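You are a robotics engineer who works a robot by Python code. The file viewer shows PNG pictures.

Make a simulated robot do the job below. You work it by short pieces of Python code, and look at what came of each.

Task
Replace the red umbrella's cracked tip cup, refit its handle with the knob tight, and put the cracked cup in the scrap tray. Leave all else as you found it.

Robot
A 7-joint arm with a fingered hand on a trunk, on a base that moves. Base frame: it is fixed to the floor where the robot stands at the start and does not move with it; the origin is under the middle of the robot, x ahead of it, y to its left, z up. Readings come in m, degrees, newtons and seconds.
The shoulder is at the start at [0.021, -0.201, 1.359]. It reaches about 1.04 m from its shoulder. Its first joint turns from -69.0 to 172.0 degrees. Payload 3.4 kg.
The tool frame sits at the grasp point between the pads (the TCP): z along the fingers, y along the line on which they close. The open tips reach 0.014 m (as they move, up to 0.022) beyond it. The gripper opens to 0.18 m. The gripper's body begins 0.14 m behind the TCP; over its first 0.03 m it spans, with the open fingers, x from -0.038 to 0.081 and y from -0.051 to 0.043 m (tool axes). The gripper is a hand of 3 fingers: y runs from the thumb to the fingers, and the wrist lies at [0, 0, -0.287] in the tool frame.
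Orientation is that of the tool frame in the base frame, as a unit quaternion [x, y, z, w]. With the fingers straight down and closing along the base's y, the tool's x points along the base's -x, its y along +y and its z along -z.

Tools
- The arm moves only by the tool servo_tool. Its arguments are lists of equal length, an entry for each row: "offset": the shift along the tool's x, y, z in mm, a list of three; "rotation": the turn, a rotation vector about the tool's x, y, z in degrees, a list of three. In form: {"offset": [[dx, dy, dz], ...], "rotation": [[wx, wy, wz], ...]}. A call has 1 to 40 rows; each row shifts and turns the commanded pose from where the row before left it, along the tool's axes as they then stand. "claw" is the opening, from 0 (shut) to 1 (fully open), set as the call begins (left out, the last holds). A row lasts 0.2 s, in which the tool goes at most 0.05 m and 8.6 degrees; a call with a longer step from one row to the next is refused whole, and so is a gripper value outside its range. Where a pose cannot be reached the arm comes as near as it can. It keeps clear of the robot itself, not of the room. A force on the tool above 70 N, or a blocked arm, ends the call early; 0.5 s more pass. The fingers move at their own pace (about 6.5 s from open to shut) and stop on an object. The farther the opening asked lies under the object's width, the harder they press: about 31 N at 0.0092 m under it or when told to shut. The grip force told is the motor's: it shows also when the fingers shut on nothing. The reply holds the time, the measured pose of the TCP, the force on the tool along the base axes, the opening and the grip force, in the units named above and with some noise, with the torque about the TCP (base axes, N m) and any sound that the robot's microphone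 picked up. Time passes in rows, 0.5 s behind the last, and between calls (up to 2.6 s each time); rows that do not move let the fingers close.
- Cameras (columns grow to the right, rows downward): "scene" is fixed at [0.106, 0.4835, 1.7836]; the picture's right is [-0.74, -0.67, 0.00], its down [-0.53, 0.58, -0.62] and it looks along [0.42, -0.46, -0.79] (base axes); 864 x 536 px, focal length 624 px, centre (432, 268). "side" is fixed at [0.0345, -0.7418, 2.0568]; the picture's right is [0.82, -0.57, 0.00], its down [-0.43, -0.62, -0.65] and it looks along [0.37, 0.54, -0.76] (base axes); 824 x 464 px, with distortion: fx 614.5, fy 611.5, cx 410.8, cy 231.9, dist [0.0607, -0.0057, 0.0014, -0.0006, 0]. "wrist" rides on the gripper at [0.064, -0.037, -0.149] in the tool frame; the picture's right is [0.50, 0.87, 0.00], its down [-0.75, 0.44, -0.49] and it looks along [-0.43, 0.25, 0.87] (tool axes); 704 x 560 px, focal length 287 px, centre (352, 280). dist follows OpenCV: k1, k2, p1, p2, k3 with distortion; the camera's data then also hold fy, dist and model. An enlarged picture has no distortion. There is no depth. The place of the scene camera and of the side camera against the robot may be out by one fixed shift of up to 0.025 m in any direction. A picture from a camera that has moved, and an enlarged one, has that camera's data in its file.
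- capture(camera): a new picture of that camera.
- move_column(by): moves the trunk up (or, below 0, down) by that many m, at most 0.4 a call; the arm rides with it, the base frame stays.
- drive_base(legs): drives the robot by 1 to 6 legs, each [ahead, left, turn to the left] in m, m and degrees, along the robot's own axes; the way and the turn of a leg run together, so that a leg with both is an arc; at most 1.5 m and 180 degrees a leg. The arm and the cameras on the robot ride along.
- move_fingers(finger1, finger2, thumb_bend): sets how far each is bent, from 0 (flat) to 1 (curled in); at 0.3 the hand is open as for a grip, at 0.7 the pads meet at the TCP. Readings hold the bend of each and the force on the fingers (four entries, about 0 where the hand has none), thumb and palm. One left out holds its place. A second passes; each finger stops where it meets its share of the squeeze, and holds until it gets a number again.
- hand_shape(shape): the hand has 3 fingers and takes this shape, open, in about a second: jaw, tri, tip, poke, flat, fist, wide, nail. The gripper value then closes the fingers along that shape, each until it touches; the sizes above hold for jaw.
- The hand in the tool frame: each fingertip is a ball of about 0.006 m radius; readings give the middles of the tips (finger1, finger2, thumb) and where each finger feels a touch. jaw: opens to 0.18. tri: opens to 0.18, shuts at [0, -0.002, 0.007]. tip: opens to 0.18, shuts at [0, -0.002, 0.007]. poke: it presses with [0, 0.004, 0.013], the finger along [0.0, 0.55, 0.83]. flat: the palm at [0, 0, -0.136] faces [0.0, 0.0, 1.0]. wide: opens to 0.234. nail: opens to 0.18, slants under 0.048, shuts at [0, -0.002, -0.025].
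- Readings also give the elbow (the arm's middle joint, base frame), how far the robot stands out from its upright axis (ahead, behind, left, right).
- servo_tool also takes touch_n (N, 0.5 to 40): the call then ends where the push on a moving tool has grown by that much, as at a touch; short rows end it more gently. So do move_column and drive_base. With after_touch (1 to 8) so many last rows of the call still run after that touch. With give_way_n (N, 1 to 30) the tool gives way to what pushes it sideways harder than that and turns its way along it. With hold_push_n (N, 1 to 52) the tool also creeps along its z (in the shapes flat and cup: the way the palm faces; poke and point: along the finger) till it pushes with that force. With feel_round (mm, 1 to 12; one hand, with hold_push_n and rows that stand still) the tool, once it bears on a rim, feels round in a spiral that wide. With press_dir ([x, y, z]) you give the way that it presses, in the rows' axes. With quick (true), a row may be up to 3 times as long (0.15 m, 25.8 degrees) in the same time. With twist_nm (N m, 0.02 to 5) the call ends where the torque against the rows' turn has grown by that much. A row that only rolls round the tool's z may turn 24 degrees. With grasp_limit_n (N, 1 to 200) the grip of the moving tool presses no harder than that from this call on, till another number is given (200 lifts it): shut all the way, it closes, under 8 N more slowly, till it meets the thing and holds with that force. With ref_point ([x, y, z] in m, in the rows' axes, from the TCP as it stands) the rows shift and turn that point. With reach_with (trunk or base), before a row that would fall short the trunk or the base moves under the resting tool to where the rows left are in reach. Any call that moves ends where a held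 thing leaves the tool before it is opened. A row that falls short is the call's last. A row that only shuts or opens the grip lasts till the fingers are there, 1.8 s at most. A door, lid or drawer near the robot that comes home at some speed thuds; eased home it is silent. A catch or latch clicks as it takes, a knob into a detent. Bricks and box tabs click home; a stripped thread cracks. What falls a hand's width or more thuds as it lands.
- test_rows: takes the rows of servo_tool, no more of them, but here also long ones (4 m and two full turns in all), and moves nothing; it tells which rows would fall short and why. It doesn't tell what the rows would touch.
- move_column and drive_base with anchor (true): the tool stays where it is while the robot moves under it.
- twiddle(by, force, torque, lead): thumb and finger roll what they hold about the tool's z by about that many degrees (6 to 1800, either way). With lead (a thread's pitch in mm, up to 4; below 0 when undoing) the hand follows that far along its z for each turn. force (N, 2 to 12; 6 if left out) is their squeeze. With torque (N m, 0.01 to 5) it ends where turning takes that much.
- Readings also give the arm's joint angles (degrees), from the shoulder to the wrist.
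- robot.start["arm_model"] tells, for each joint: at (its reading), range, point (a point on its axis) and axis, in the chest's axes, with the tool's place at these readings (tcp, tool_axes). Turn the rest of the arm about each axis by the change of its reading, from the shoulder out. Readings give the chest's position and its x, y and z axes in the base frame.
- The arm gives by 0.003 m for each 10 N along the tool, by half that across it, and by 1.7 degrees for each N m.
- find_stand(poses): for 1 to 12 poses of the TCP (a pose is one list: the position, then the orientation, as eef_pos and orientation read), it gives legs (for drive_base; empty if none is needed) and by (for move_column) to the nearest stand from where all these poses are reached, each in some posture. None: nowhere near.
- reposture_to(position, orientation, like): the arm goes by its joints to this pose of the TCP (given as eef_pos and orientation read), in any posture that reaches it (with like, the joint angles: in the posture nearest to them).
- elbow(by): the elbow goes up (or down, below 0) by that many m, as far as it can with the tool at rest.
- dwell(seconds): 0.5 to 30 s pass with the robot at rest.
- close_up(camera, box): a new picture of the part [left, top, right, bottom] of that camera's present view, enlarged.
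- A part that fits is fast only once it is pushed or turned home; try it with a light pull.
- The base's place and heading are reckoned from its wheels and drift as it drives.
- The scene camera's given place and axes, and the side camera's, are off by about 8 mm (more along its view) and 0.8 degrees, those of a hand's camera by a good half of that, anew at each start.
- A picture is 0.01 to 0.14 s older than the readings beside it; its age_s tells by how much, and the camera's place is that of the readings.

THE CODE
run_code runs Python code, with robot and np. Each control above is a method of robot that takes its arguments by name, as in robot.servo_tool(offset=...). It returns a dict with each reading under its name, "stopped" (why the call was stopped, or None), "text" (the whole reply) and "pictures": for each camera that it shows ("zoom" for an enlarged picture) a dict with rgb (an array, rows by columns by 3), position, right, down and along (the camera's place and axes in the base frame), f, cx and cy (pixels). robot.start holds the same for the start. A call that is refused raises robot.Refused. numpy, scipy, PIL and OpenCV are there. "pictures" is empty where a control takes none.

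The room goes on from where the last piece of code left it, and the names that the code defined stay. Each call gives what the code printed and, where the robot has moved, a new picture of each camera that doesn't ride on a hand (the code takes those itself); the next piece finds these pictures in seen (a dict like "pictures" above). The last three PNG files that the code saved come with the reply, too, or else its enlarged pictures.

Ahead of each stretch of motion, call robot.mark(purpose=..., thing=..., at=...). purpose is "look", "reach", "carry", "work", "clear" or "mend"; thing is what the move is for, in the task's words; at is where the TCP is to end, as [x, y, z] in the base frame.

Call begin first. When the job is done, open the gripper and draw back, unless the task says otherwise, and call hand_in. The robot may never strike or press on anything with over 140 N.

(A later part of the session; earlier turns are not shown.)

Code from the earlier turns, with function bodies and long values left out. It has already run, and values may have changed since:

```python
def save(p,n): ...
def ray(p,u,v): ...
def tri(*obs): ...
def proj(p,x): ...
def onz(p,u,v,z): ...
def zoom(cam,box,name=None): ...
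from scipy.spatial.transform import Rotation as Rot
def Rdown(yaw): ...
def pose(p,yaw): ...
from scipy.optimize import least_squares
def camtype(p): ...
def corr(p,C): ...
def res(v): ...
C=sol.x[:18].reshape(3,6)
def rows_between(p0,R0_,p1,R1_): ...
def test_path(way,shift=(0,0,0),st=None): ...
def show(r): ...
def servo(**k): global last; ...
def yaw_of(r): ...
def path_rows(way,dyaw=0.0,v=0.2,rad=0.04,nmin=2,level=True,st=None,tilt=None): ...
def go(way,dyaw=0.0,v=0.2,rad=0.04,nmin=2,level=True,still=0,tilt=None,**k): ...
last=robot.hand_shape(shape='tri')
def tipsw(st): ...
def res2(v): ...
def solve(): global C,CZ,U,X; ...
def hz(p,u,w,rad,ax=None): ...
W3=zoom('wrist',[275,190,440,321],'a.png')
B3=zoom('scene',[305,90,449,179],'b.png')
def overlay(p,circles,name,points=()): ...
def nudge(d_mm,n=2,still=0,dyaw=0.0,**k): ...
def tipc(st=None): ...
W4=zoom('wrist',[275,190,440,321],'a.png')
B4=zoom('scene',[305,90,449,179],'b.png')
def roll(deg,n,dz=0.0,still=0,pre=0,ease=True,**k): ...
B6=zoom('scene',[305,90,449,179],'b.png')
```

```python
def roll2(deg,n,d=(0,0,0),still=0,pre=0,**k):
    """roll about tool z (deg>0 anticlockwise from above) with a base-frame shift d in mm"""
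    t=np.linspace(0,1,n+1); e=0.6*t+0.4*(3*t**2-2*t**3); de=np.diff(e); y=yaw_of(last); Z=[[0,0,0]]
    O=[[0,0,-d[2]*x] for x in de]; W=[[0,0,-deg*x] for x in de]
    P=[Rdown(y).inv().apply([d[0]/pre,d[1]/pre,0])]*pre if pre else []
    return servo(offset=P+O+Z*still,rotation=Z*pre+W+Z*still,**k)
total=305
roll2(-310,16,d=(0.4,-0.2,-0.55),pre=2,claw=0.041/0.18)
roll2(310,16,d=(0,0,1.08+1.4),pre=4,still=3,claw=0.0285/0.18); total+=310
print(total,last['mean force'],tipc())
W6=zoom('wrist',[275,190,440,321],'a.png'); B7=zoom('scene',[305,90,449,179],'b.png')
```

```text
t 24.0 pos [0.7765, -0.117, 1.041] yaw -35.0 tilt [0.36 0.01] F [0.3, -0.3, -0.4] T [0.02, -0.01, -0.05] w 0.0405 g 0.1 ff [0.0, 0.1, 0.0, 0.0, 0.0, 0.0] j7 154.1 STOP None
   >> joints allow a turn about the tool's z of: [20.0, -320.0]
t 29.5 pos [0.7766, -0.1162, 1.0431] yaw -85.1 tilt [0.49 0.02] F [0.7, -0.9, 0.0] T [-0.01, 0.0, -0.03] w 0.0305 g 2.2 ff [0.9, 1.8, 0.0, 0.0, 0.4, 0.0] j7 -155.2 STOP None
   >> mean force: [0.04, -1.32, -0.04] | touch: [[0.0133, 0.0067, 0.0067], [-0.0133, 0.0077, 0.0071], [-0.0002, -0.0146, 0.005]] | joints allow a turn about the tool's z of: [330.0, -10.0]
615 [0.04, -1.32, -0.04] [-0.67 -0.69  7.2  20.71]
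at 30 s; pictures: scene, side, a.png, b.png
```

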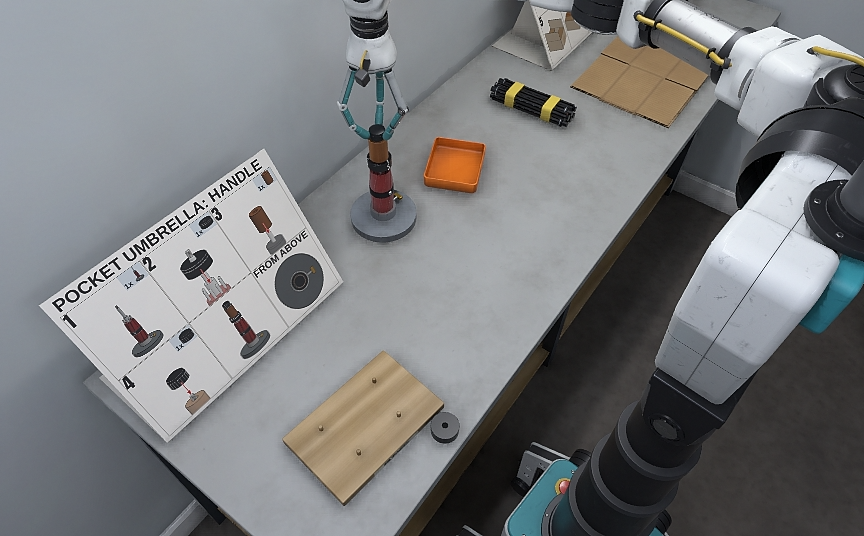

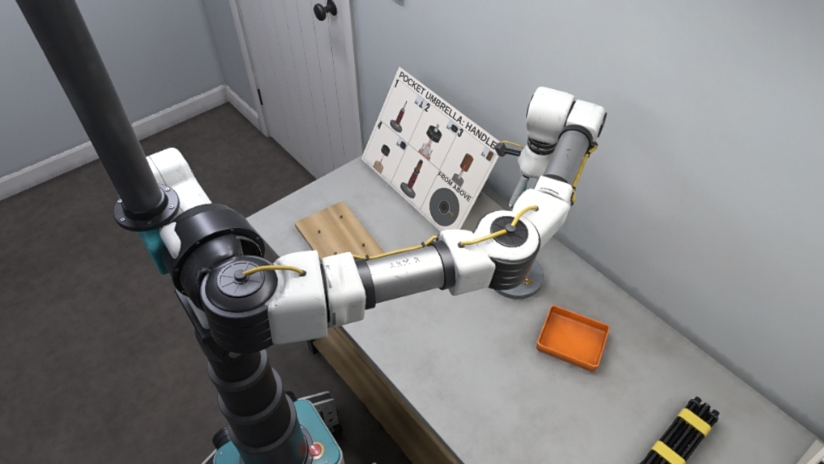

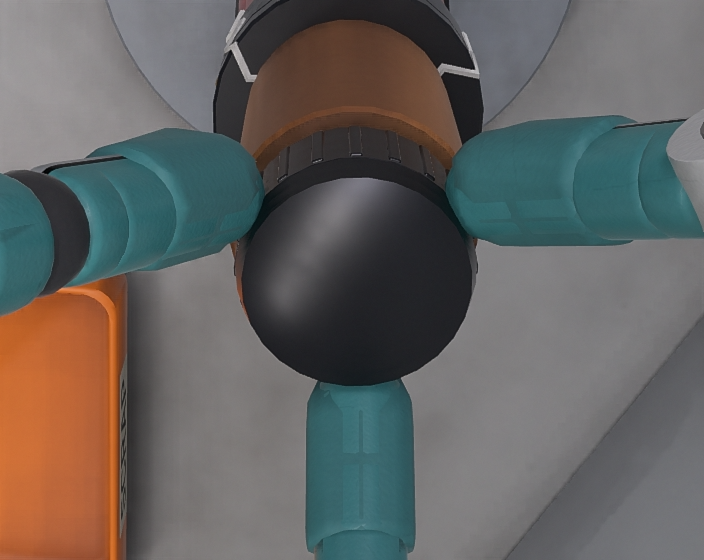

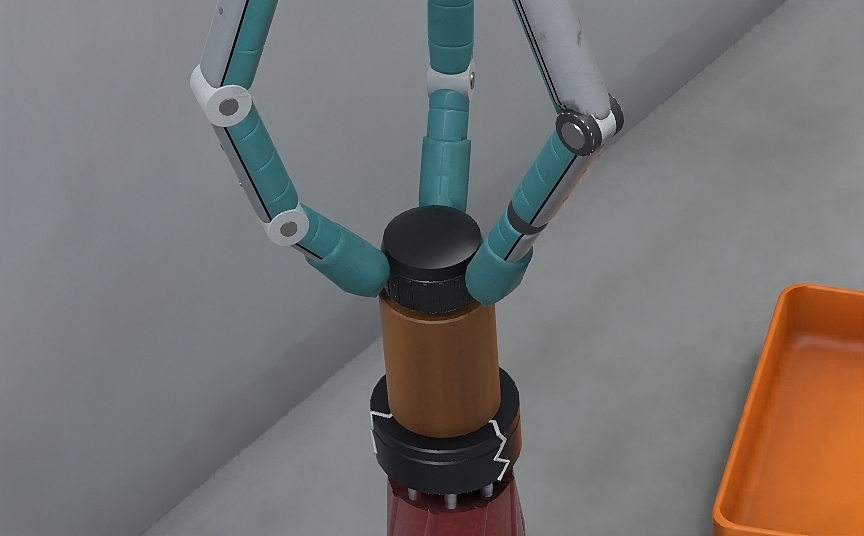

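```python
roll2(-310,16,d=(0,-0.2,-1.6),pre=2,claw=0.040/0.18)
roll2(310,16,d=(0,0,1.08+1.4),pre=4,still=3,claw=0.024/0.18,grasp_limit_n=12); total+=310
print(total,last['mean force'],tipc())
W6=zoom('wrist',[275,190,440,321],'a.png'); B8=zoom('scene',[305,90,449,179],'b.png')
def topedge(p,u0=428,u1=438,v0=180,v1=225):
    g=p['rgb'][v0:v1,u0:u1].astype(float).mean(axis=(1,2)); d=-np.diff(g); i=d.argmax(); w=d[i-1:i+2]; return v0+i+0.5+(w[2]-w[0])/w.sum()
print([round(topedge(b),2) for b in (B3,B4,B6,B7,B8)])
```

```text
t 34.6 pos [0.7764, -0.1153, 1.0422] yaw -35.2 tilt [ 0.44 -0.14] F [-0.1, 0.2, 0.0] T [-0.03, 0.03, 0.01] w 0.0395 g 0.0 ff [0.0, 0.1, 0.0, 0.0, 0.0, 0.0] j7 154.1 STOP None
   >> joints allow a turn about the tool's z of: [20.0, -320.0]
t 40.0 pos [0.778, -0.117, 1.0434] yaw -85.2 tilt [0.23 0.25] F [-0.8, -1.0, -2.3] T [0.02, -0.05, -0.02] w 0.0295 g 12.1 ff [10.8, 9.6, 0.0, 0.0, 10.3, 0.0] j7 -155.3 STOP None
   >> mean force: [-1.02, -1.2, -2.13] | touch: [[0.0143, 0.007, 0.0055], [-0.014, 0.0072, 0.0057], [0.001, -0.0163, 0.0061]] | joints allow a turn about the tool's z of: [330.0, -10.0]
925 [-1.02, -1.2, -2.13] [ 0.59 -0.34  7.1  18.77]
[np.float64(209.11), np.float64(209.14), np.float64(206.32), np.float64(204.71), np.float64(202.12)]
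at 40 s; pictures: scene, side, a.png, b.png
```

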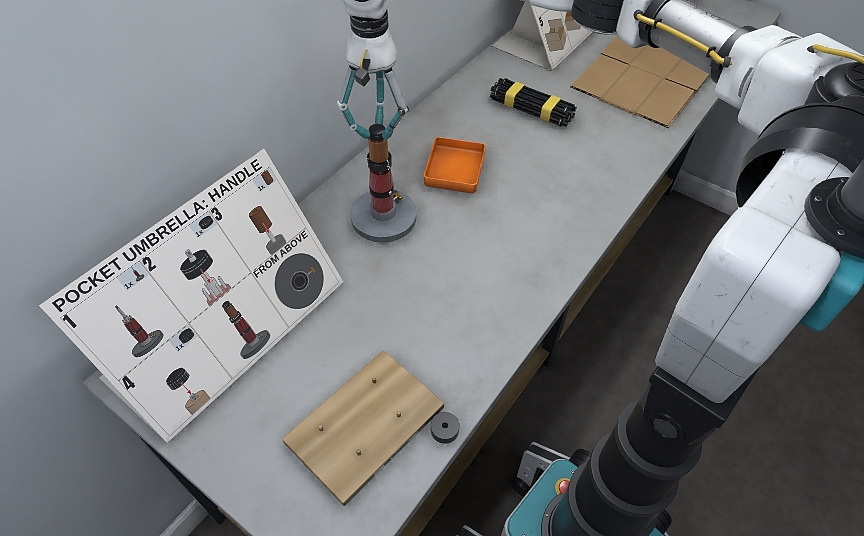

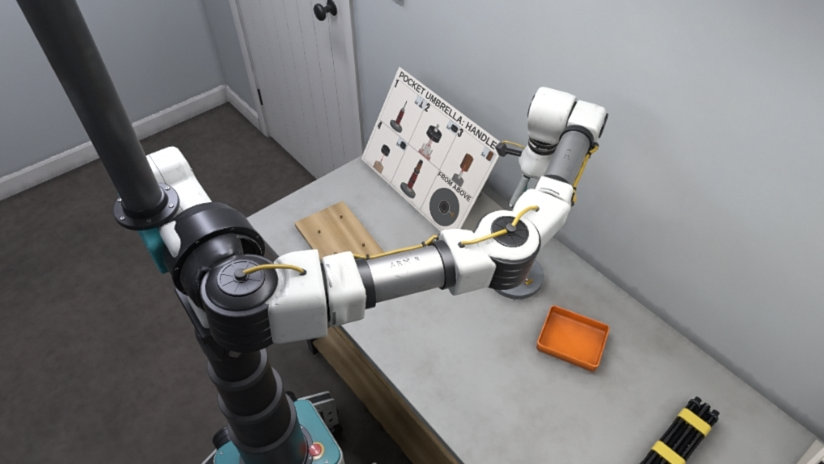

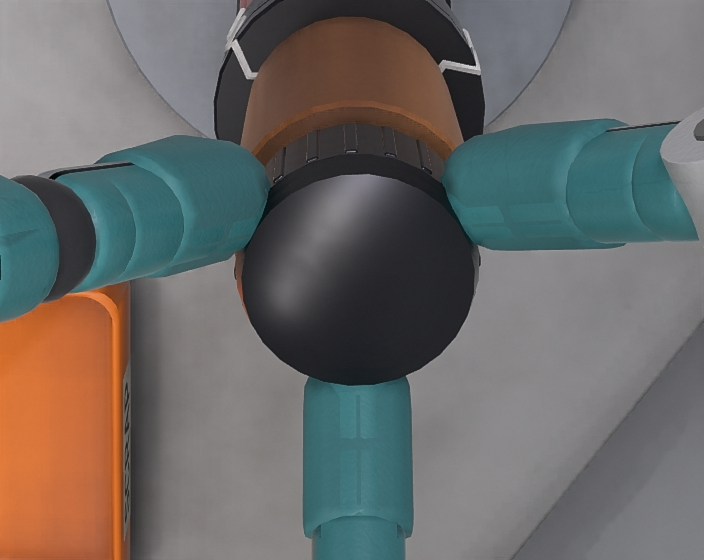

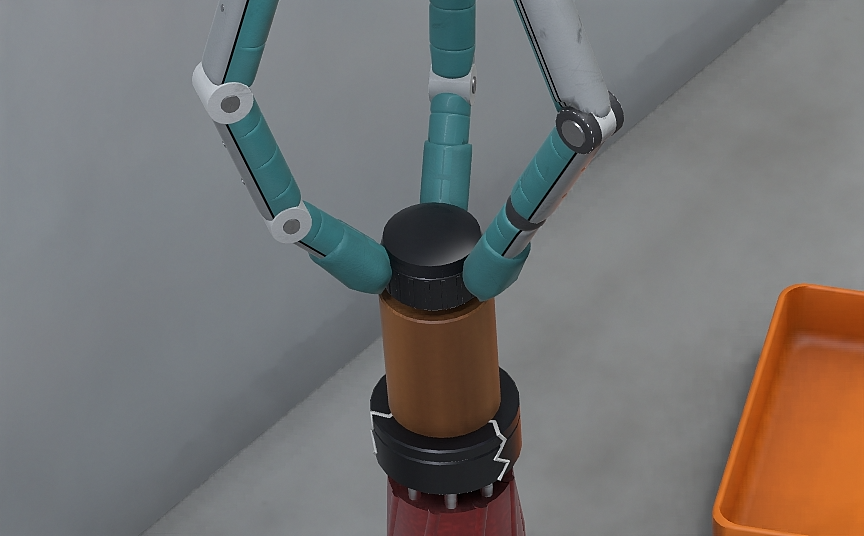

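```python
for i in range(4):
    roll2(-310,16,d=(-0.1,-0.2,-1.4) if i==0 else (0,0,-1.4),pre=2,claw=0.040/0.18)
    roll2(310,16,d=(0,0,1.08+1.4),pre=4,still=3,claw=0.024/0.18); total+=310
    B9=zoom('scene',[305,90,449,179],'b.png')
    print(total,last['mean force'],tipc(),topedge(B9))
    if last['mean force'][2]>-1.1 or last['stopped']: break
W7=zoom('wrist',[275,190,440,321],'a.png')
```

```text
t 44.9 pos [0.7762, -0.1158, 1.0437] yaw -35.0 tilt [0.4  0.12] F [-0.6, -0.8, 0.4] T [-0.03, 0.0, -0.02] w 0.0409 g 0.2 ff [0.0, 0.1, 0.0, 0.0, 0.0, 0.0] j7 154.0 STOP None
   >> joints allow a turn about the tool's z of: [20.0, -320.0]
t 50.3 pos [0.7757, -0.1146, 1.0439] yaw -85.1 tilt [ 0.25 -0.07] F [-0.2, 2.1, -2.3] T [0.04, -0.03, 0.0] w 0.0303 g 11.7 ff [11.0, 10.3, 0.0, 0.0, 9.2, 0.1] j7 -155.3 STOP None
   >> mean force: [-0.04, 1.82, -2.65] | touch: [[0.0134, 0.008, 0.0061], [-0.0128, 0.0076, 0.0061], [0.0001, -0.0167, 0.005]] | joints allow a turn about the tool's z of: [330.0, -10.0]
1235 [-0.04, 1.82, -2.65] [-0.19 -0.16  6.07 19.14] 199.14621212121213
t 55.2 pos [0.7767, -0.1165, 1.0442] yaw -35.2 tilt [ 0.11 -0.03] F [-0.1, 0.0, 0.4] T [0.02, -0.01, 0.03] w 0.0408 g 0.1 ff [0.0, 0.0, 0.0, 0.0, 0.0, 0.0] j7 153.8 STOP None
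   >> joints allow a turn about the tool's z of: [20.0, -320.0]
t 60.6 pos [0.7763, -0.1147, 1.0455] yaw -85.1 tilt [0.24 0.09] F [0.4, 4.0, -2.3] T [-0.02, 0.0, -0.05] w 0.0295 g 12.3 ff [10.0, 9.6, 0.0, 0.1, 10.1, 0.0] j7 -155.4 STOP None
   >> mean force: [-0.28, 2.04, -2.67] | touch: [[0.0136, 0.0068, 0.0066], [-0.0137, 0.0069, 0.0061], [-0.0005, -0.0163, 0.0057]] | joints allow a turn about the tool's z of: [330.0, -10.0]
1545 [-0.28, 2.04, -2.67] [ 0.15  0.17  6.33 19.07] 196.40602582496413
t 65.7 pos [0.777, -0.1156, 1.0451] yaw -35.0 tilt [0.29 0.15] F [0.7, 0.0, 0.0] T [0.01, 0.02, -0.05] w 0.0414 g 0.1 ff [0.0, 0.0, 0.1, 0.0, 0.0, 0.0] j7 153.6 STOP None
   >> joints allow a turn about the tool's z of: [20.0, -320.0]
t 71.2 pos [0.7766, -0.1153, 1.0477] yaw -84.9 tilt [ 0.25 -0.07] F [0.9, -1.0, 1.2] T [-0.03, -0.02, 0.01] w 0.0315 g 8.3 ff [7.3, 6.5, 0.1, 0.1, 7.3, 0.0] j7 -155.4 STOP None
   >> mean force: [0.74, -0.42, 0.66] | touch: [[0.0142, 0.0068, 0.0056], [-0.0133, 0.0068, 0.0055], [0.0014, -0.0167, 0.0057]] | joints allow a turn about the tool's z of: [330.0, -10.0]
1855 [0.74, -0.42, 0.66] [ 0.17 -0.28  5.93 19.53] 188.26226993865032
at 71 s; pictures: scene, side, b.png, a.png
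```

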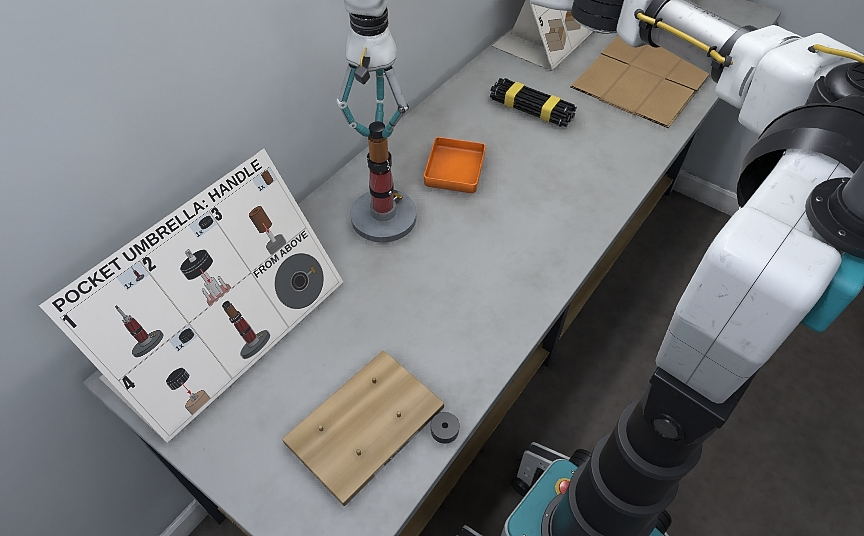

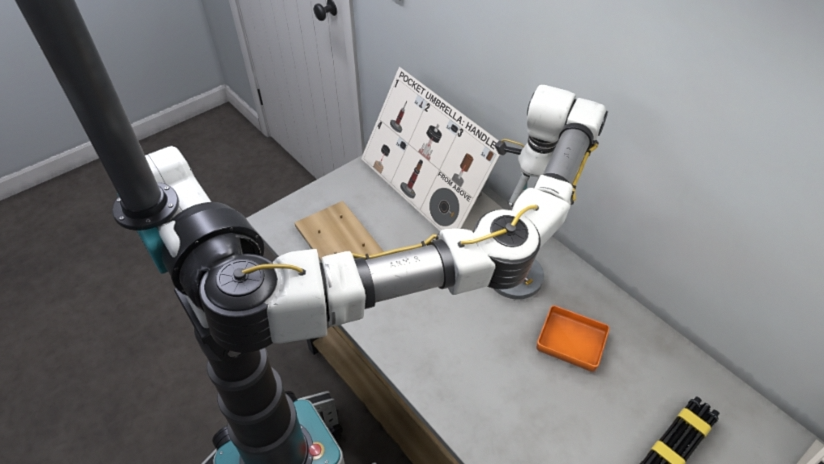

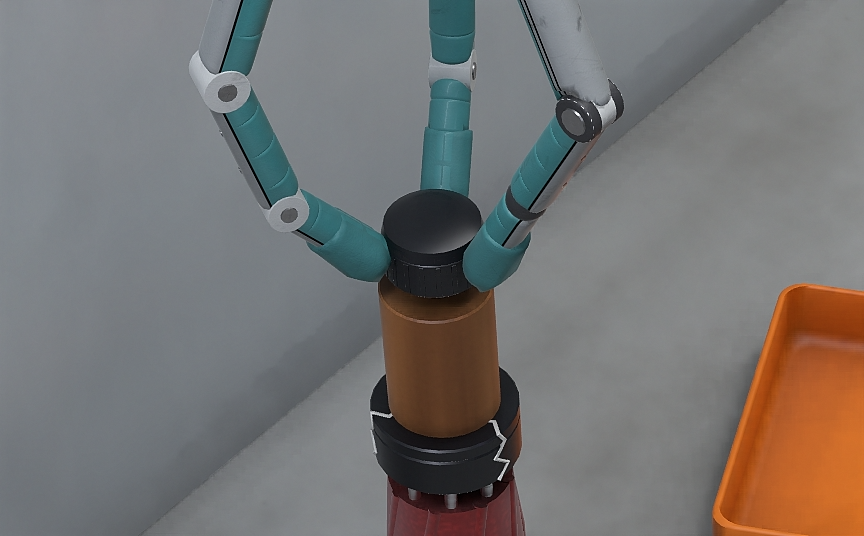

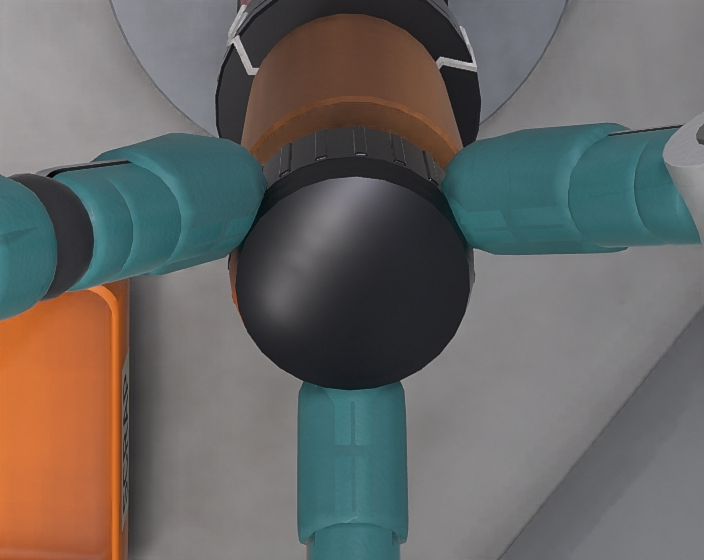

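```python
UR=np.array([0.7767,-0.1156]); KP=np.array([0.63,-0.06]); HP=np.array([0.63,-0.17])
robot.mark(purpose='carry',thing='knob',at=[*KP,0.817])
go([[*UR,1.085],[*KP,1.07],[*KP,0.828]],dyaw=-5,v=0.2,rad=0.06)
print(tipc())
W8=zoom('wrist',[275,190,440,321],'a.png'); B10=zoom('scene',[305,90,449,179],'b.png')
def zat(cam,x,w,name=None):
    p=corr(robot.start['pictures'][cam],C); u=proj(p,x); H,Wd=p['rgb'].shape[:2]; h=w*H/Wd
    l=min(max(u[0]-w/2,0),Wd-w); t=min(max(u[1]-h/2,0),H-h)
    return zoom(cam,[l,t,l+w,t+h],name)
K1=zat('scene',[*KP,0.82],144,'c.png')
```

```text
t 74.9 pos [0.6317, -0.0582, 0.8283] yaw -89.8 tilt [ 0.   -0.16] F [0.3, -0.7, 0.2] T [-0.01, 0.01, 0.01] w 0.0299 g 8.0 ff [7.1, 5.3, 0.0, 0.0, 7.4, 0.0] j7 -129.1 STOP None
   >> touch: [[0.0151, 0.0067, 0.0068], [-0.0131, 0.0071, 0.0062], [0.0009, -0.017, 0.0059]] | joints allow a turn about the tool's z of: [330.0, -40.0]
[ 0.18 -1.4   6.33 19.4 ]
at 75 s; pictures: scene, side, a.png, b.png, c.png
```

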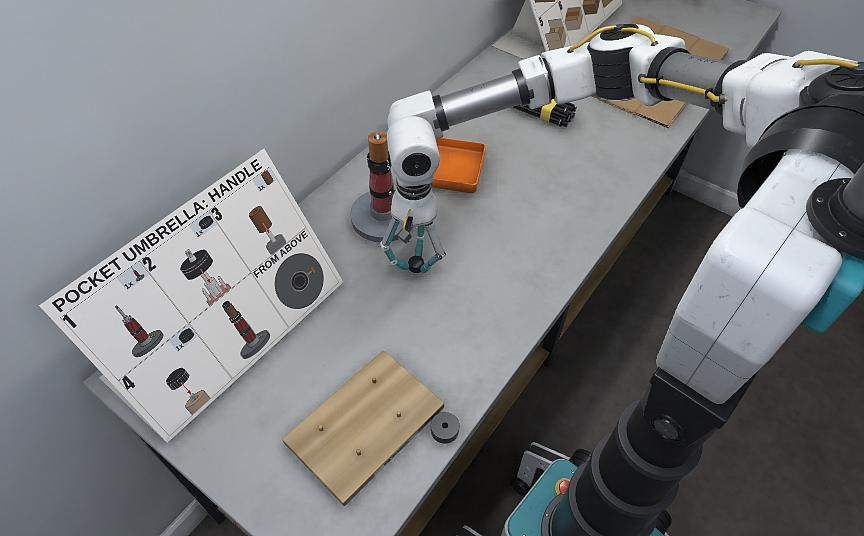

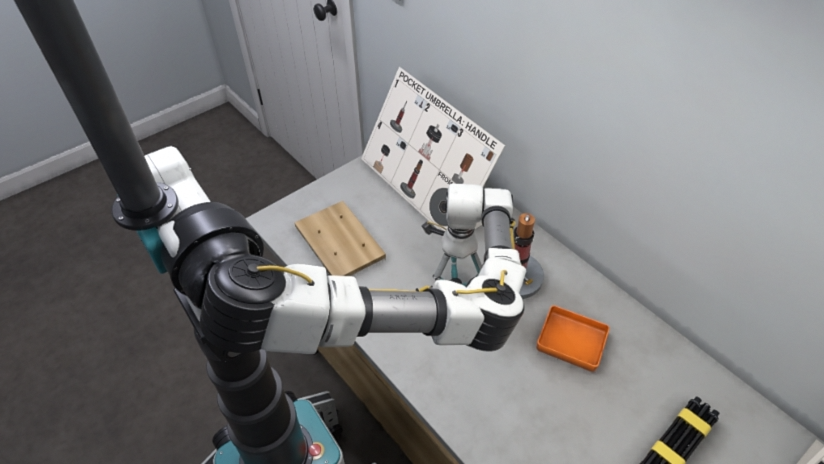

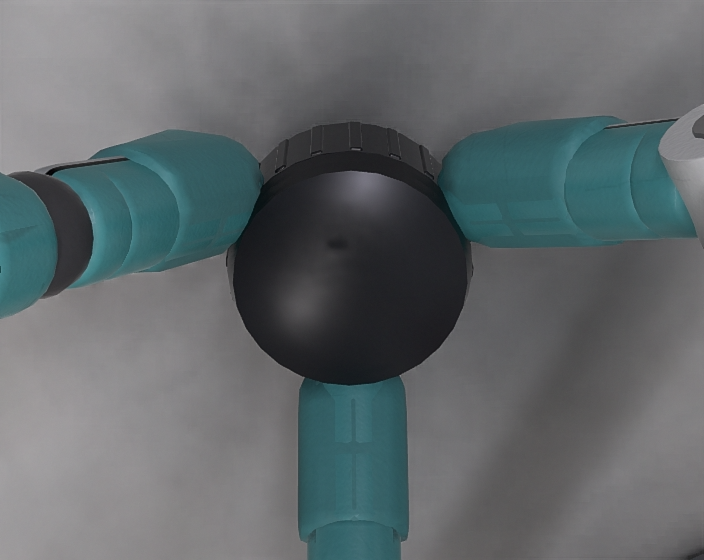

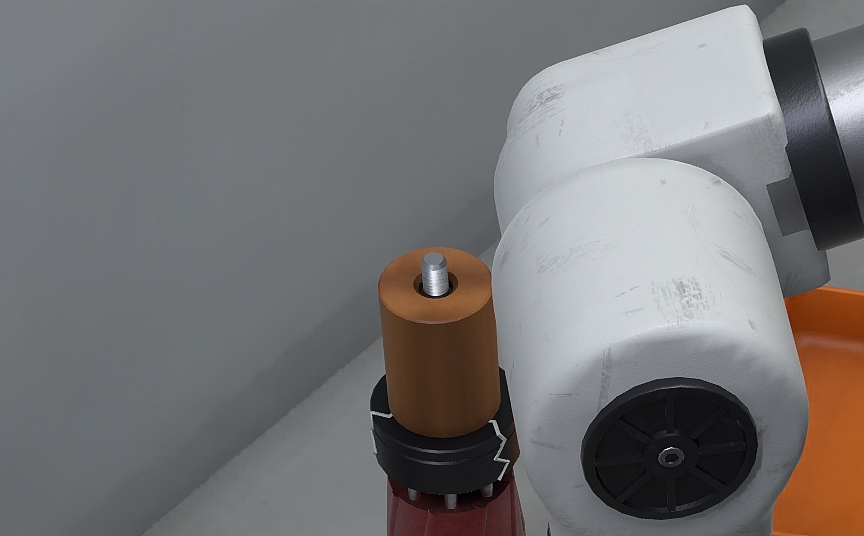

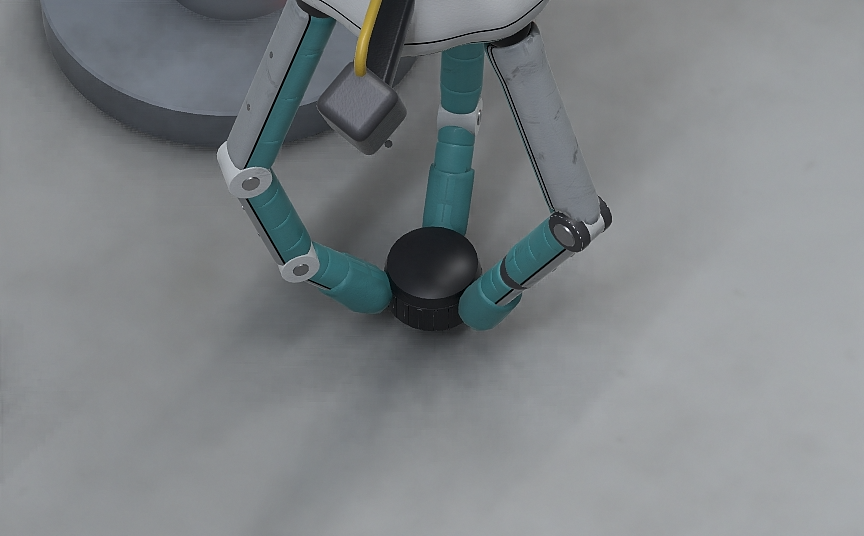

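```python
servo(offset=[[0,0,3]]*2+[[0,0,1.0]]*12,rotation=[[0,0,0]]*14,touch_n=2.5)
print(tipc()); stK=last
W9=zoom('wrist',[275,190,440,321],'a.png'); K2=zat('scene',[*KP,0.82],144,'c.png')
```

```text
t 77.4 pos [0.6302, -0.0594, 0.8166] yaw -89.8 tilt [-0.08 -0.08] F [0.1, -0.3, 0.4] T [-0.01, 0.03, 0.02] w 0.0308 g 9.2 ff [8.3, 6.1, 0.0, 0.2, 9.5, 0.0] j7 -129.5 STOP stopped in row 10: the force on the tool changed by as much as was asked; the commanded pose now lies on the row's line, as far along as the tool got
   >> touch: [[0.0143, 0.0063, 0.0071], [-0.0127, 0.0074, 0.0064], [-0.0001, -0.0172, 0.0059]] | joints allow a turn about the tool's z of: [330.0, -40.0] | stopped in row 10: the force on the tool changed by as much as was asked; the commanded pose now lies on the row's line, as far along as the tool got
[ 0.07 -0.68  6.4  19.12]
at 77 s; pictures: scene, side, a.png, c.png
```

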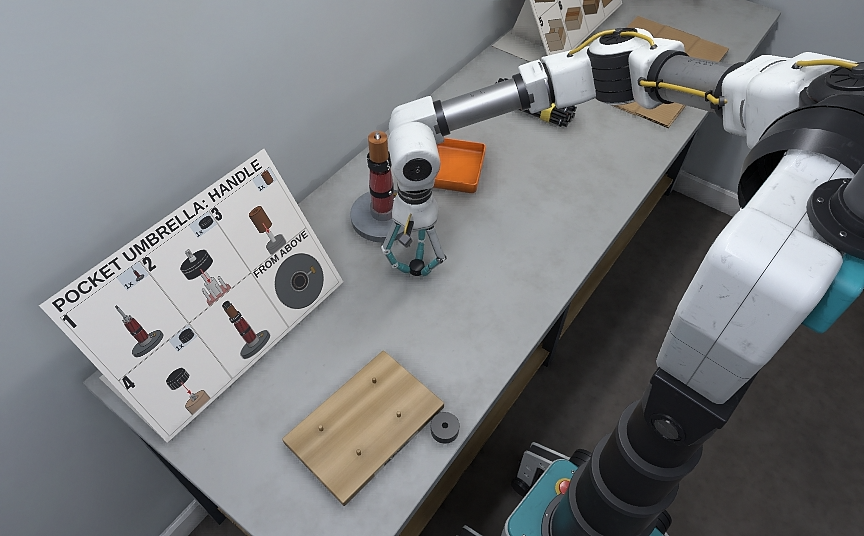

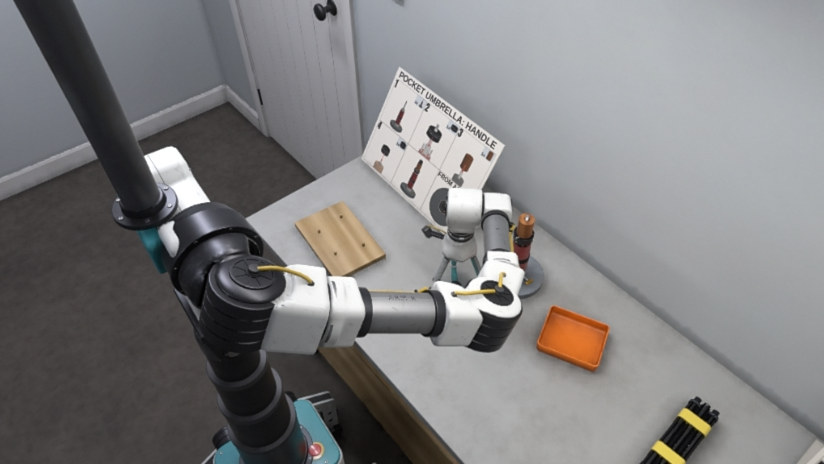

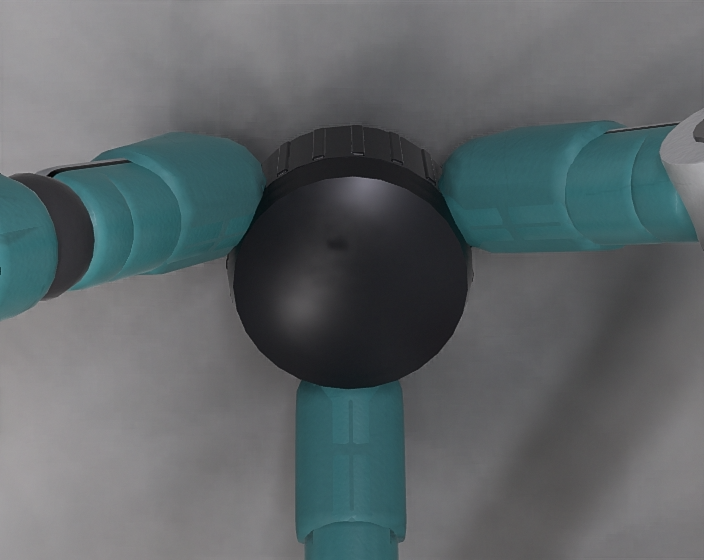

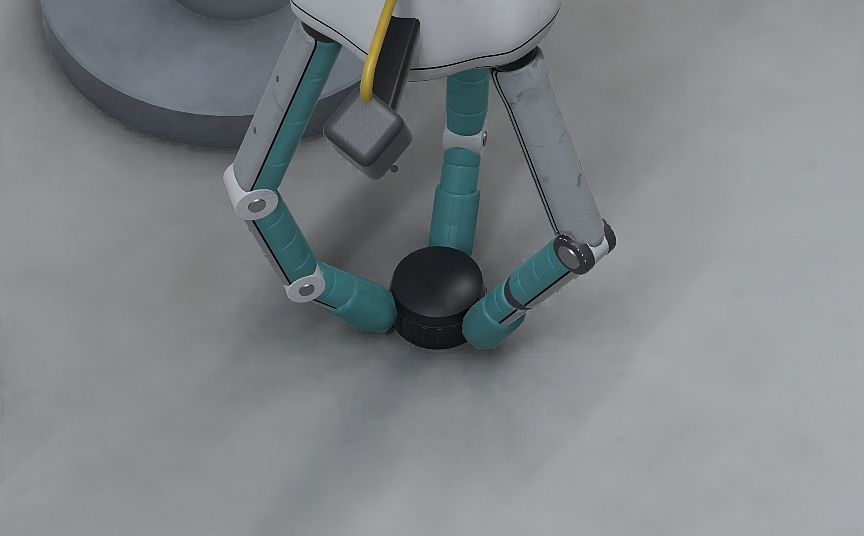

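```python
def go(way,dyaw=0.0,v=0.2,rad=0.04,nmin=2,level=True,still=0,pre=0,tilt=None,**k):
    O,W=path_rows(way,dyaw,v,rad,nmin,level,tilt=tilt); Z=[[0,0,0]]
    return servo(offset=Z*pre+O+Z*still,rotation=Z*pre+W+Z*still,**k)
robot.mark(purpose='clear',thing='knob',at=[0.630,-0.059,0.817])
servo(offset=[[0,0,0]],rotation=[[0,0,0]],claw=0.040/0.18,grasp_limit_n=200)
stK2=last; W10=zoom('wrist',[275,190,440,321],'c.png')
robot.mark(purpose='reach',thing='handle',at=[*UR,1.004])
p=last['eef_pos']
go([[p[0],p[1],1.09],[*UR,1.10],[*UR,1.004]],v=0.2,rad=0.045,claw=0.054/0.18)
print(tipc()); st11=last
W11=zoom('wrist',[275,190,440,321],'a.png'); B11=zoom('scene',[305,90,449,179],'b.png')
```

```text
t 78.8 pos [0.6297, -0.0589, 0.816] yaw -89.8 tilt [ 0.   -0.16] F [-0.2, -0.1, -1.0] T [0.03, -0.03, 0.05] w 0.0387 g 0.3 ff [0.0, 0.0, 0.0, 0.0, 0.0, 0.1] j7 -129.4 STOP None
   >> mean force: [-0.1, -0.11, 0.55] | joints allow a turn about the tool's z of: [330.0, -40.0]
t 83.1 pos [0.7765, -0.1171, 1.0045] yaw -89.8 tilt [0.16 0.16] F [0.3, 0.5, 0.5] T [0.03, -0.02, -0.05] w 0.053 g 0.0 ff [0.1, 0.0, 0.0, 0.0, 0.0, 0.1] j7 -151.5 STOP None
   >> joints allow a turn about the tool's z of: [320.0, -20.0]
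[-0.09  0.52  7.7  33.22]
at 83 s; pictures: scene, side, c.png, a.png, b.png
```

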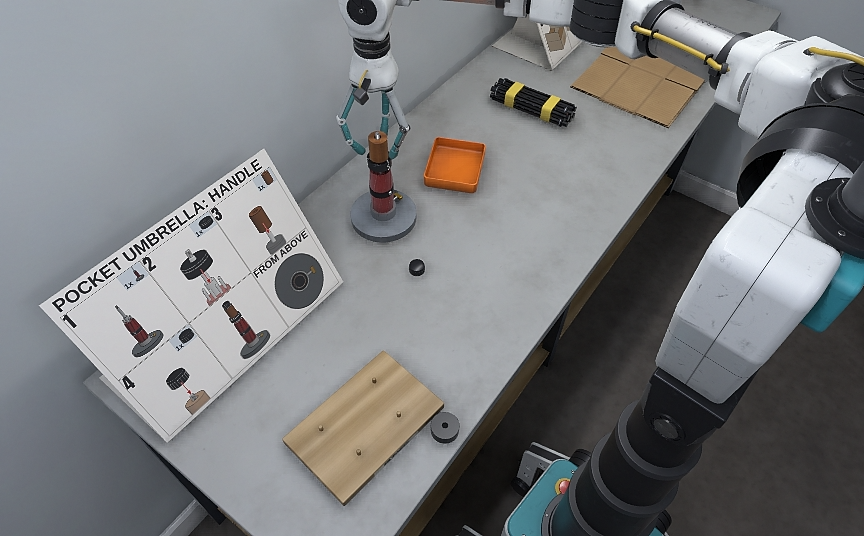

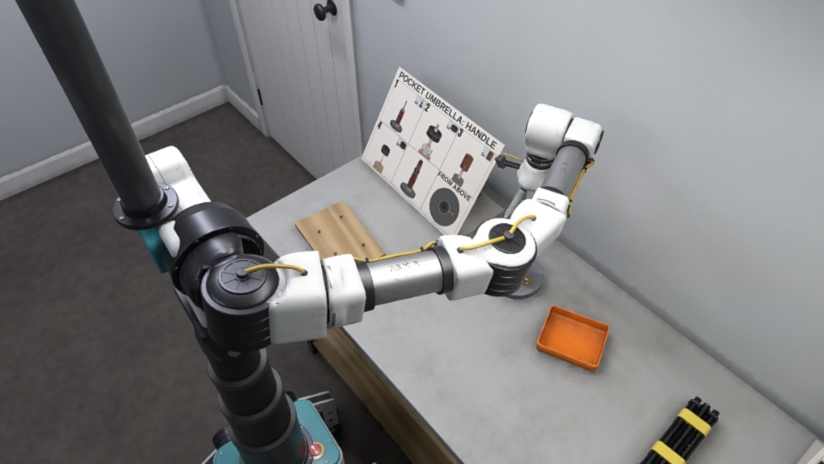

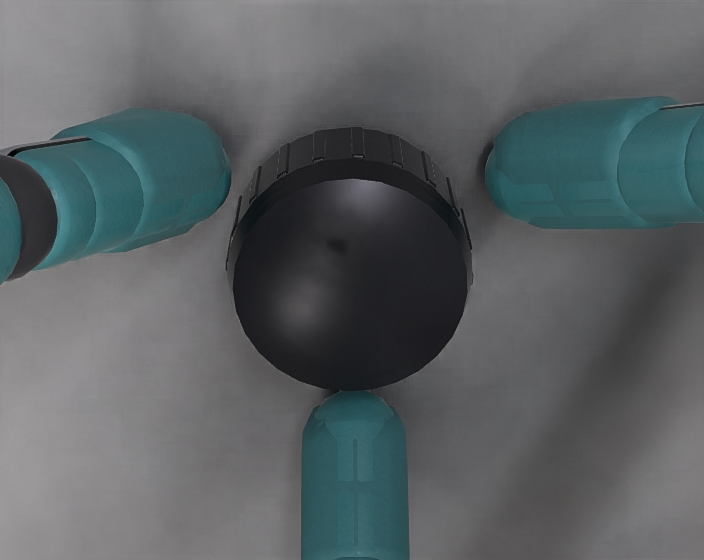

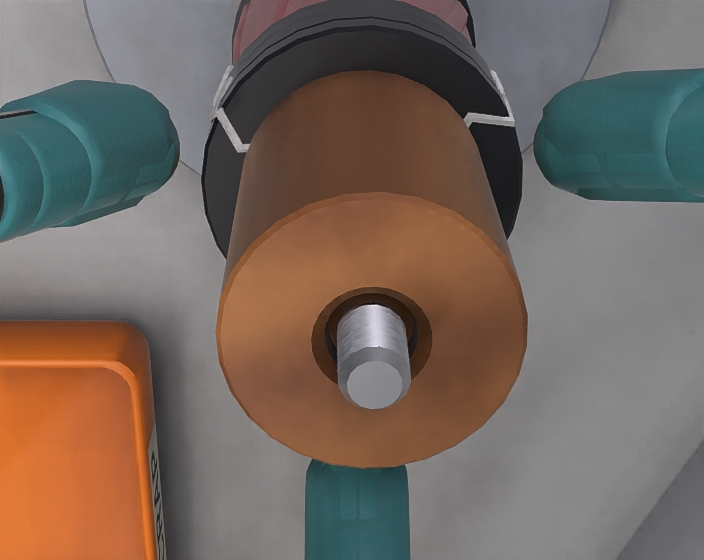

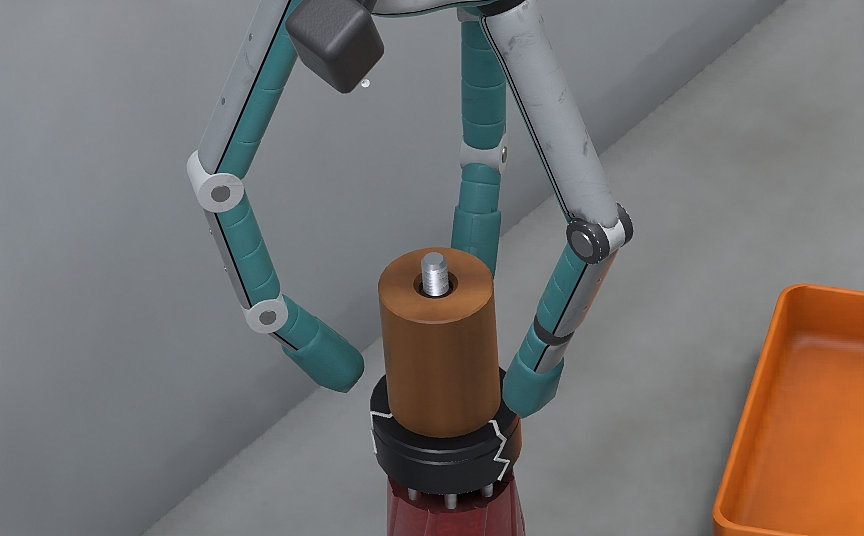

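```python
from scipy.ndimage import map_coordinates, gaussian_filter
al=np.array([-0.4253,0.2455,0.871]);al/=np.linalg.norm(al); ri=np.array([0.5,0.866,0]);ri-=al*(ri@al);ri/=np.linalg.norm(ri); dn=np.cross(al,ri)
Mn=np.array([ri,dn,al]).T
CT={'pos':np.array([0.0642,-0.0357,-0.1493])+Mn@C[2,:3],'M':Mn@Rot.from_rotvec(C[2,3:]).as_matrix()}
def tc(p):
    q=dict(p);q['position']=CT['pos'];q['right'],q['down'],q['along']=CT['M'].T;return q
def fitc(q,uv,rad=None,z=None):
    def f(v):
        zz=v[2] if z is None else z; rr=rad if z is None else v[2]
        return [(np.linalg.norm(onz(q,u,w,zz)[:2]-v[:2])-rr)*1000 for u,w in uv]
    z0=z if z is not None else (0 if q['position'][2]<0 else 0.9)
    c=onz(q,*np.mean(uv,axis=0),z0)
    so=least_squares(f,[c[0],c[1],z0 if z is None else 0.015],x_scale=0.001,loss='soft_l1',f_scale=0.15)
    return np.round(so.x*1000,2),round(float(np.std(so.fun)),2)
def edges(p,l,r,t,b,win=6,ang=None):
    im=gaussian_filter(p['rgb'].astype(float),(0.8,0.8,0)); cx,cy,a,bb=(l+r)/2,(t+b)/2,(r-l)/2,(b-t)/2; out=[]
    for th in np.radians(np.arange(0,360,10) if ang is None else ang):
        k=np.arange(-win,win+0.01,0.25); u=cx+(a+k)*np.cos(th); v=cy+(bb+k)*np.sin(th)
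        g=np.array([map_coordinates(im[:,:,c],[v,u],order=3) for c in range(3)]); d=np.linalg.norm(np.gradient(g,axis=1),axis=0); i=d.argmax()
        if 0<i<len(k)-1: out.append((u[i],v[i]))
    return out
print(CT)
print('W3',fitc(tc(W3),edges(W3,228,463,185,394,3),0.0151))
print('W4 centred',fitc(tc(W4),edges(W4,238,472,183,393,3),0.0151))
print('W7',fitc(tc(W7),edges(W7,236,468,177,389,3),0.0151))
print('W10',fitc(tc(W10),edges(W10,234,467,179,390,3),0.0151))
print('handle top',fitc(tc(W11),edges(W11,217,527,192,467,4),0.018))
print('stud',fitc(tc(W11),edges(W11,347,403,361,408,3),z=-0.030))
print('cup top',fitc(tc(W11),[(202,185),(522,180),(365,27),(215,235),(512,225),(265,62),(462,62)],0.0239))
```

```text
{'pos': array([ 0.0589, -0.038 , -0.1443]), 'M': array([[ 0.4996, -0.748 , -0.437 ],
       [ 0.8663,  0.4321,  0.2507],
       [ 0.0013, -0.5038,  0.8638]])}
W3 (array([-0.86, -1.43, -0.99]), 0.1)
W4 centred (array([ 0.15, -0.51, -1.47]), 0.09)
W7 (array([ 0.74, -1.2 , -1.79]), 0.06)
W10 (array([ 0.27, -1.27, -1.5 ]), 0.04)
handle top (array([  3.38,  -0.49, -19.15]), 0.05)
stud (array([ 3.49, -0.54,  2.99]), 0.02)
cup top (array([ 2.74, -0.07, 30.34]), 0.16)
at 83 s; pictures: none, as the robot has not moved
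```

```python
def tnudge(d,n=2,still=0,pre=0,**k):
    Z=[[0,0,0]]
    return servo(offset=Z*pre+[list(np.array(d,float)/n)]*n+Z*still,rotation=Z*(pre+n+still),**k)
tnudge([3.0,0.0,0],n=2,still=5,claw=0.031/0.18)
print(tipc()); st12=last
W12=zoom('wrist',[275,190,440,321],'a.png'); B12=zoom('scene',[305,90,449,179],'b.png')
def findc(p,x,rad,win=8,ang=None,q=None,z=None,it=2):
    q=q or tc(p); im=gaussian_filter(p['rgb'].astype(float),(0.8,0.8,0)); x=np.array(x,float)/1000
    for j in range(it):
        c=proj(q,x); out=[]
        for th in np.radians(np.arange(0,360,8) if ang is None else ang):
            e=proj(q,x+rad*np.array([np.cos(th),np.sin(th),0])); n=(e-c)/np.linalg.norm(e-c); w=win if j==0 else 3
            k=np.arange(-w,w+0.01,0.25); u=e[0]+k*n[0]; v=e[1]+k*n[1]
            g=np.array([map_coordinates(im[:,:,ch],[v,u],order=1) for ch in range(3)]); d=np.linalg.norm(np.gradient(g,axis=1),axis=0); i=d.argmax()
            if 0<i<len(k)-1: out.append((u[i],v[i]))
        r=fitc(q,out,rad,z); x=r[0]/1000
        if z is not None: rad=x[2]; x[2]=z
    return r
print(findc(W12,[0.3,-0.4,-19.2],0.018))
```

```text
t 84.8 pos [0.7773, -0.1169, 1.0051] yaw -89.8 tilt [0. 0.] F [-0.5, 0.2, 0.3] T [-0.02, -0.02, -0.03] w 0.0355 g 16.5 ff [13.5, 13.1, 0.0, 0.0, 13.2, 0.1] j7 -151.4 STOP None
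   >> mean force: [-0.6, 0.08, -0.09] | touch: [[0.0147, 0.0082, 0.0064], [-0.0148, 0.0083, 0.006], [0.0001, -0.0171, 0.005]] | joints allow a turn about the tool's z of: [320.0, -20.0]
[-0.27 -0.67  5.8  20.88]
(array([  0.55,  -0.17, -20.44]), 0.08)
at 85 s; pictures: scene, side, a.png, b.png
```

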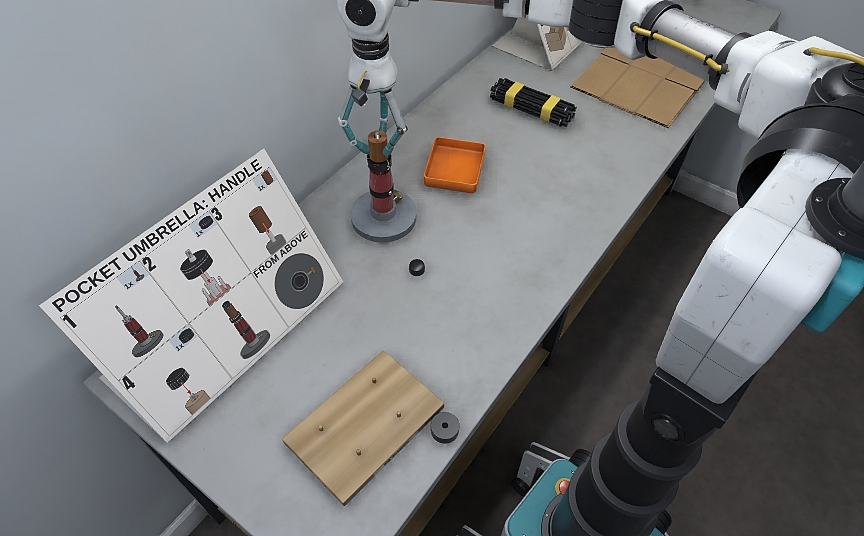

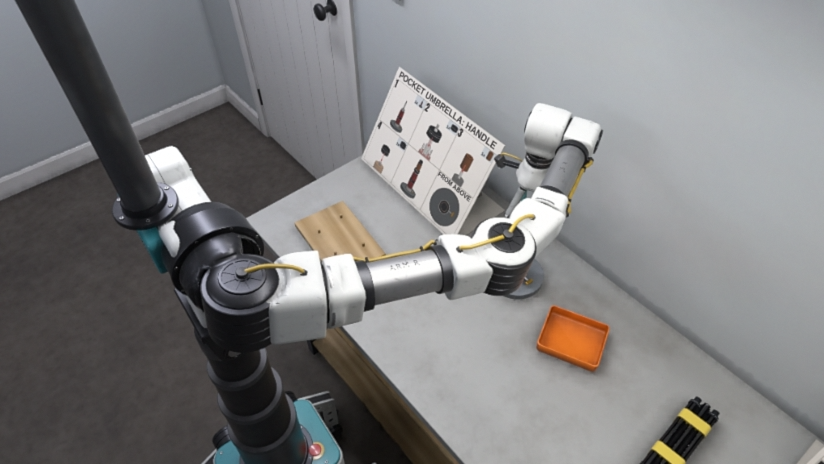

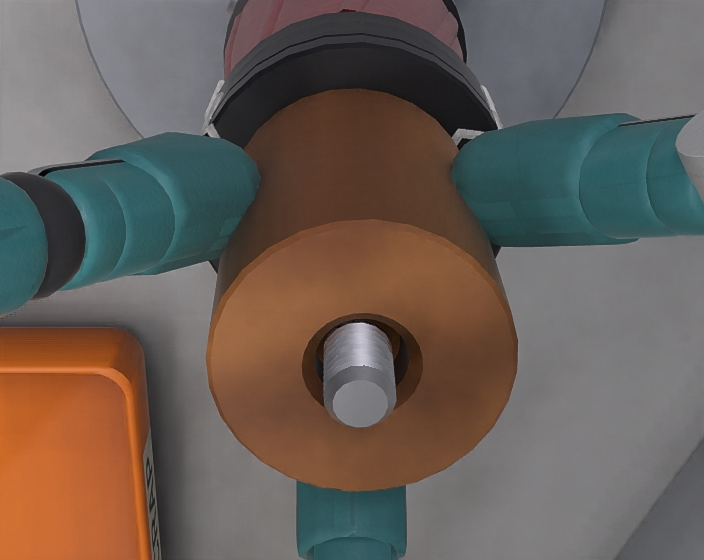

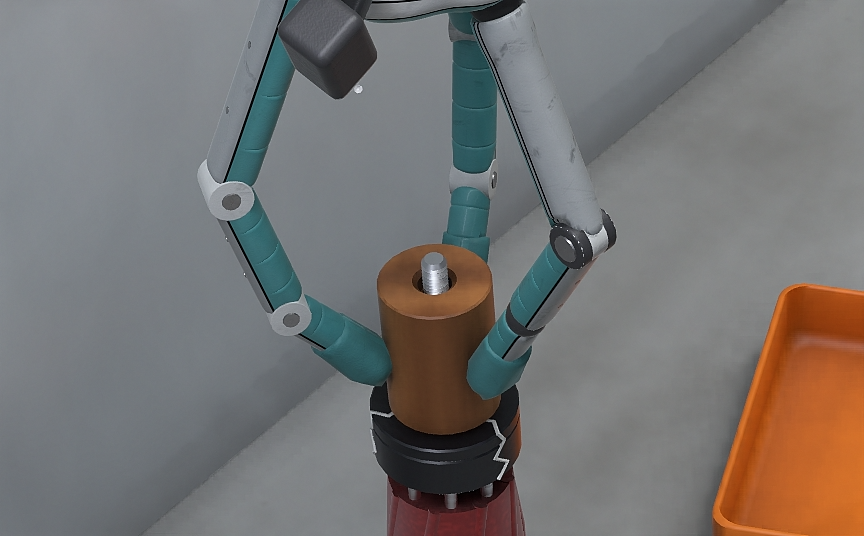

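```python
robot.mark(purpose='carry',thing='handle',at=[*HP,0.829])
tnudge([0,0,-70],n=14,touch_n=6)
print(tipc()); st13=last
W13=zoom('wrist',[275,150,440,321],'a.png'); B13=zoom('scene',[305,90,449,179],'b.png')
print(findc(W13,[0.3,-0.4,-20.4],0.018))
```

```text
t 88.3 pos [0.7765, -0.1151, 1.0744] yaw -89.8 tilt [0. 0.] F [-0.2, -0.2, -0.5] T [0.01, 0.03, 0.04] w 0.0356 g 16.5 ff [14.2, 14.4, 0.1, 0.0, 12.6, 0.0] j7 -150.7 STOP None
   >> touch: [[0.0146, 0.0083, 0.006], [-0.0145, 0.0089, 0.006], [0.0, -0.0168, 0.0051]] | joints allow a turn about the tool's z of: [320.0, -20.0]
[-0.27 -0.67  5.8  20.88]
(array([  0.69,  -0.05, -20.48]), 0.11)
at 88 s; pictures: scene, side, a.png, b.png
```

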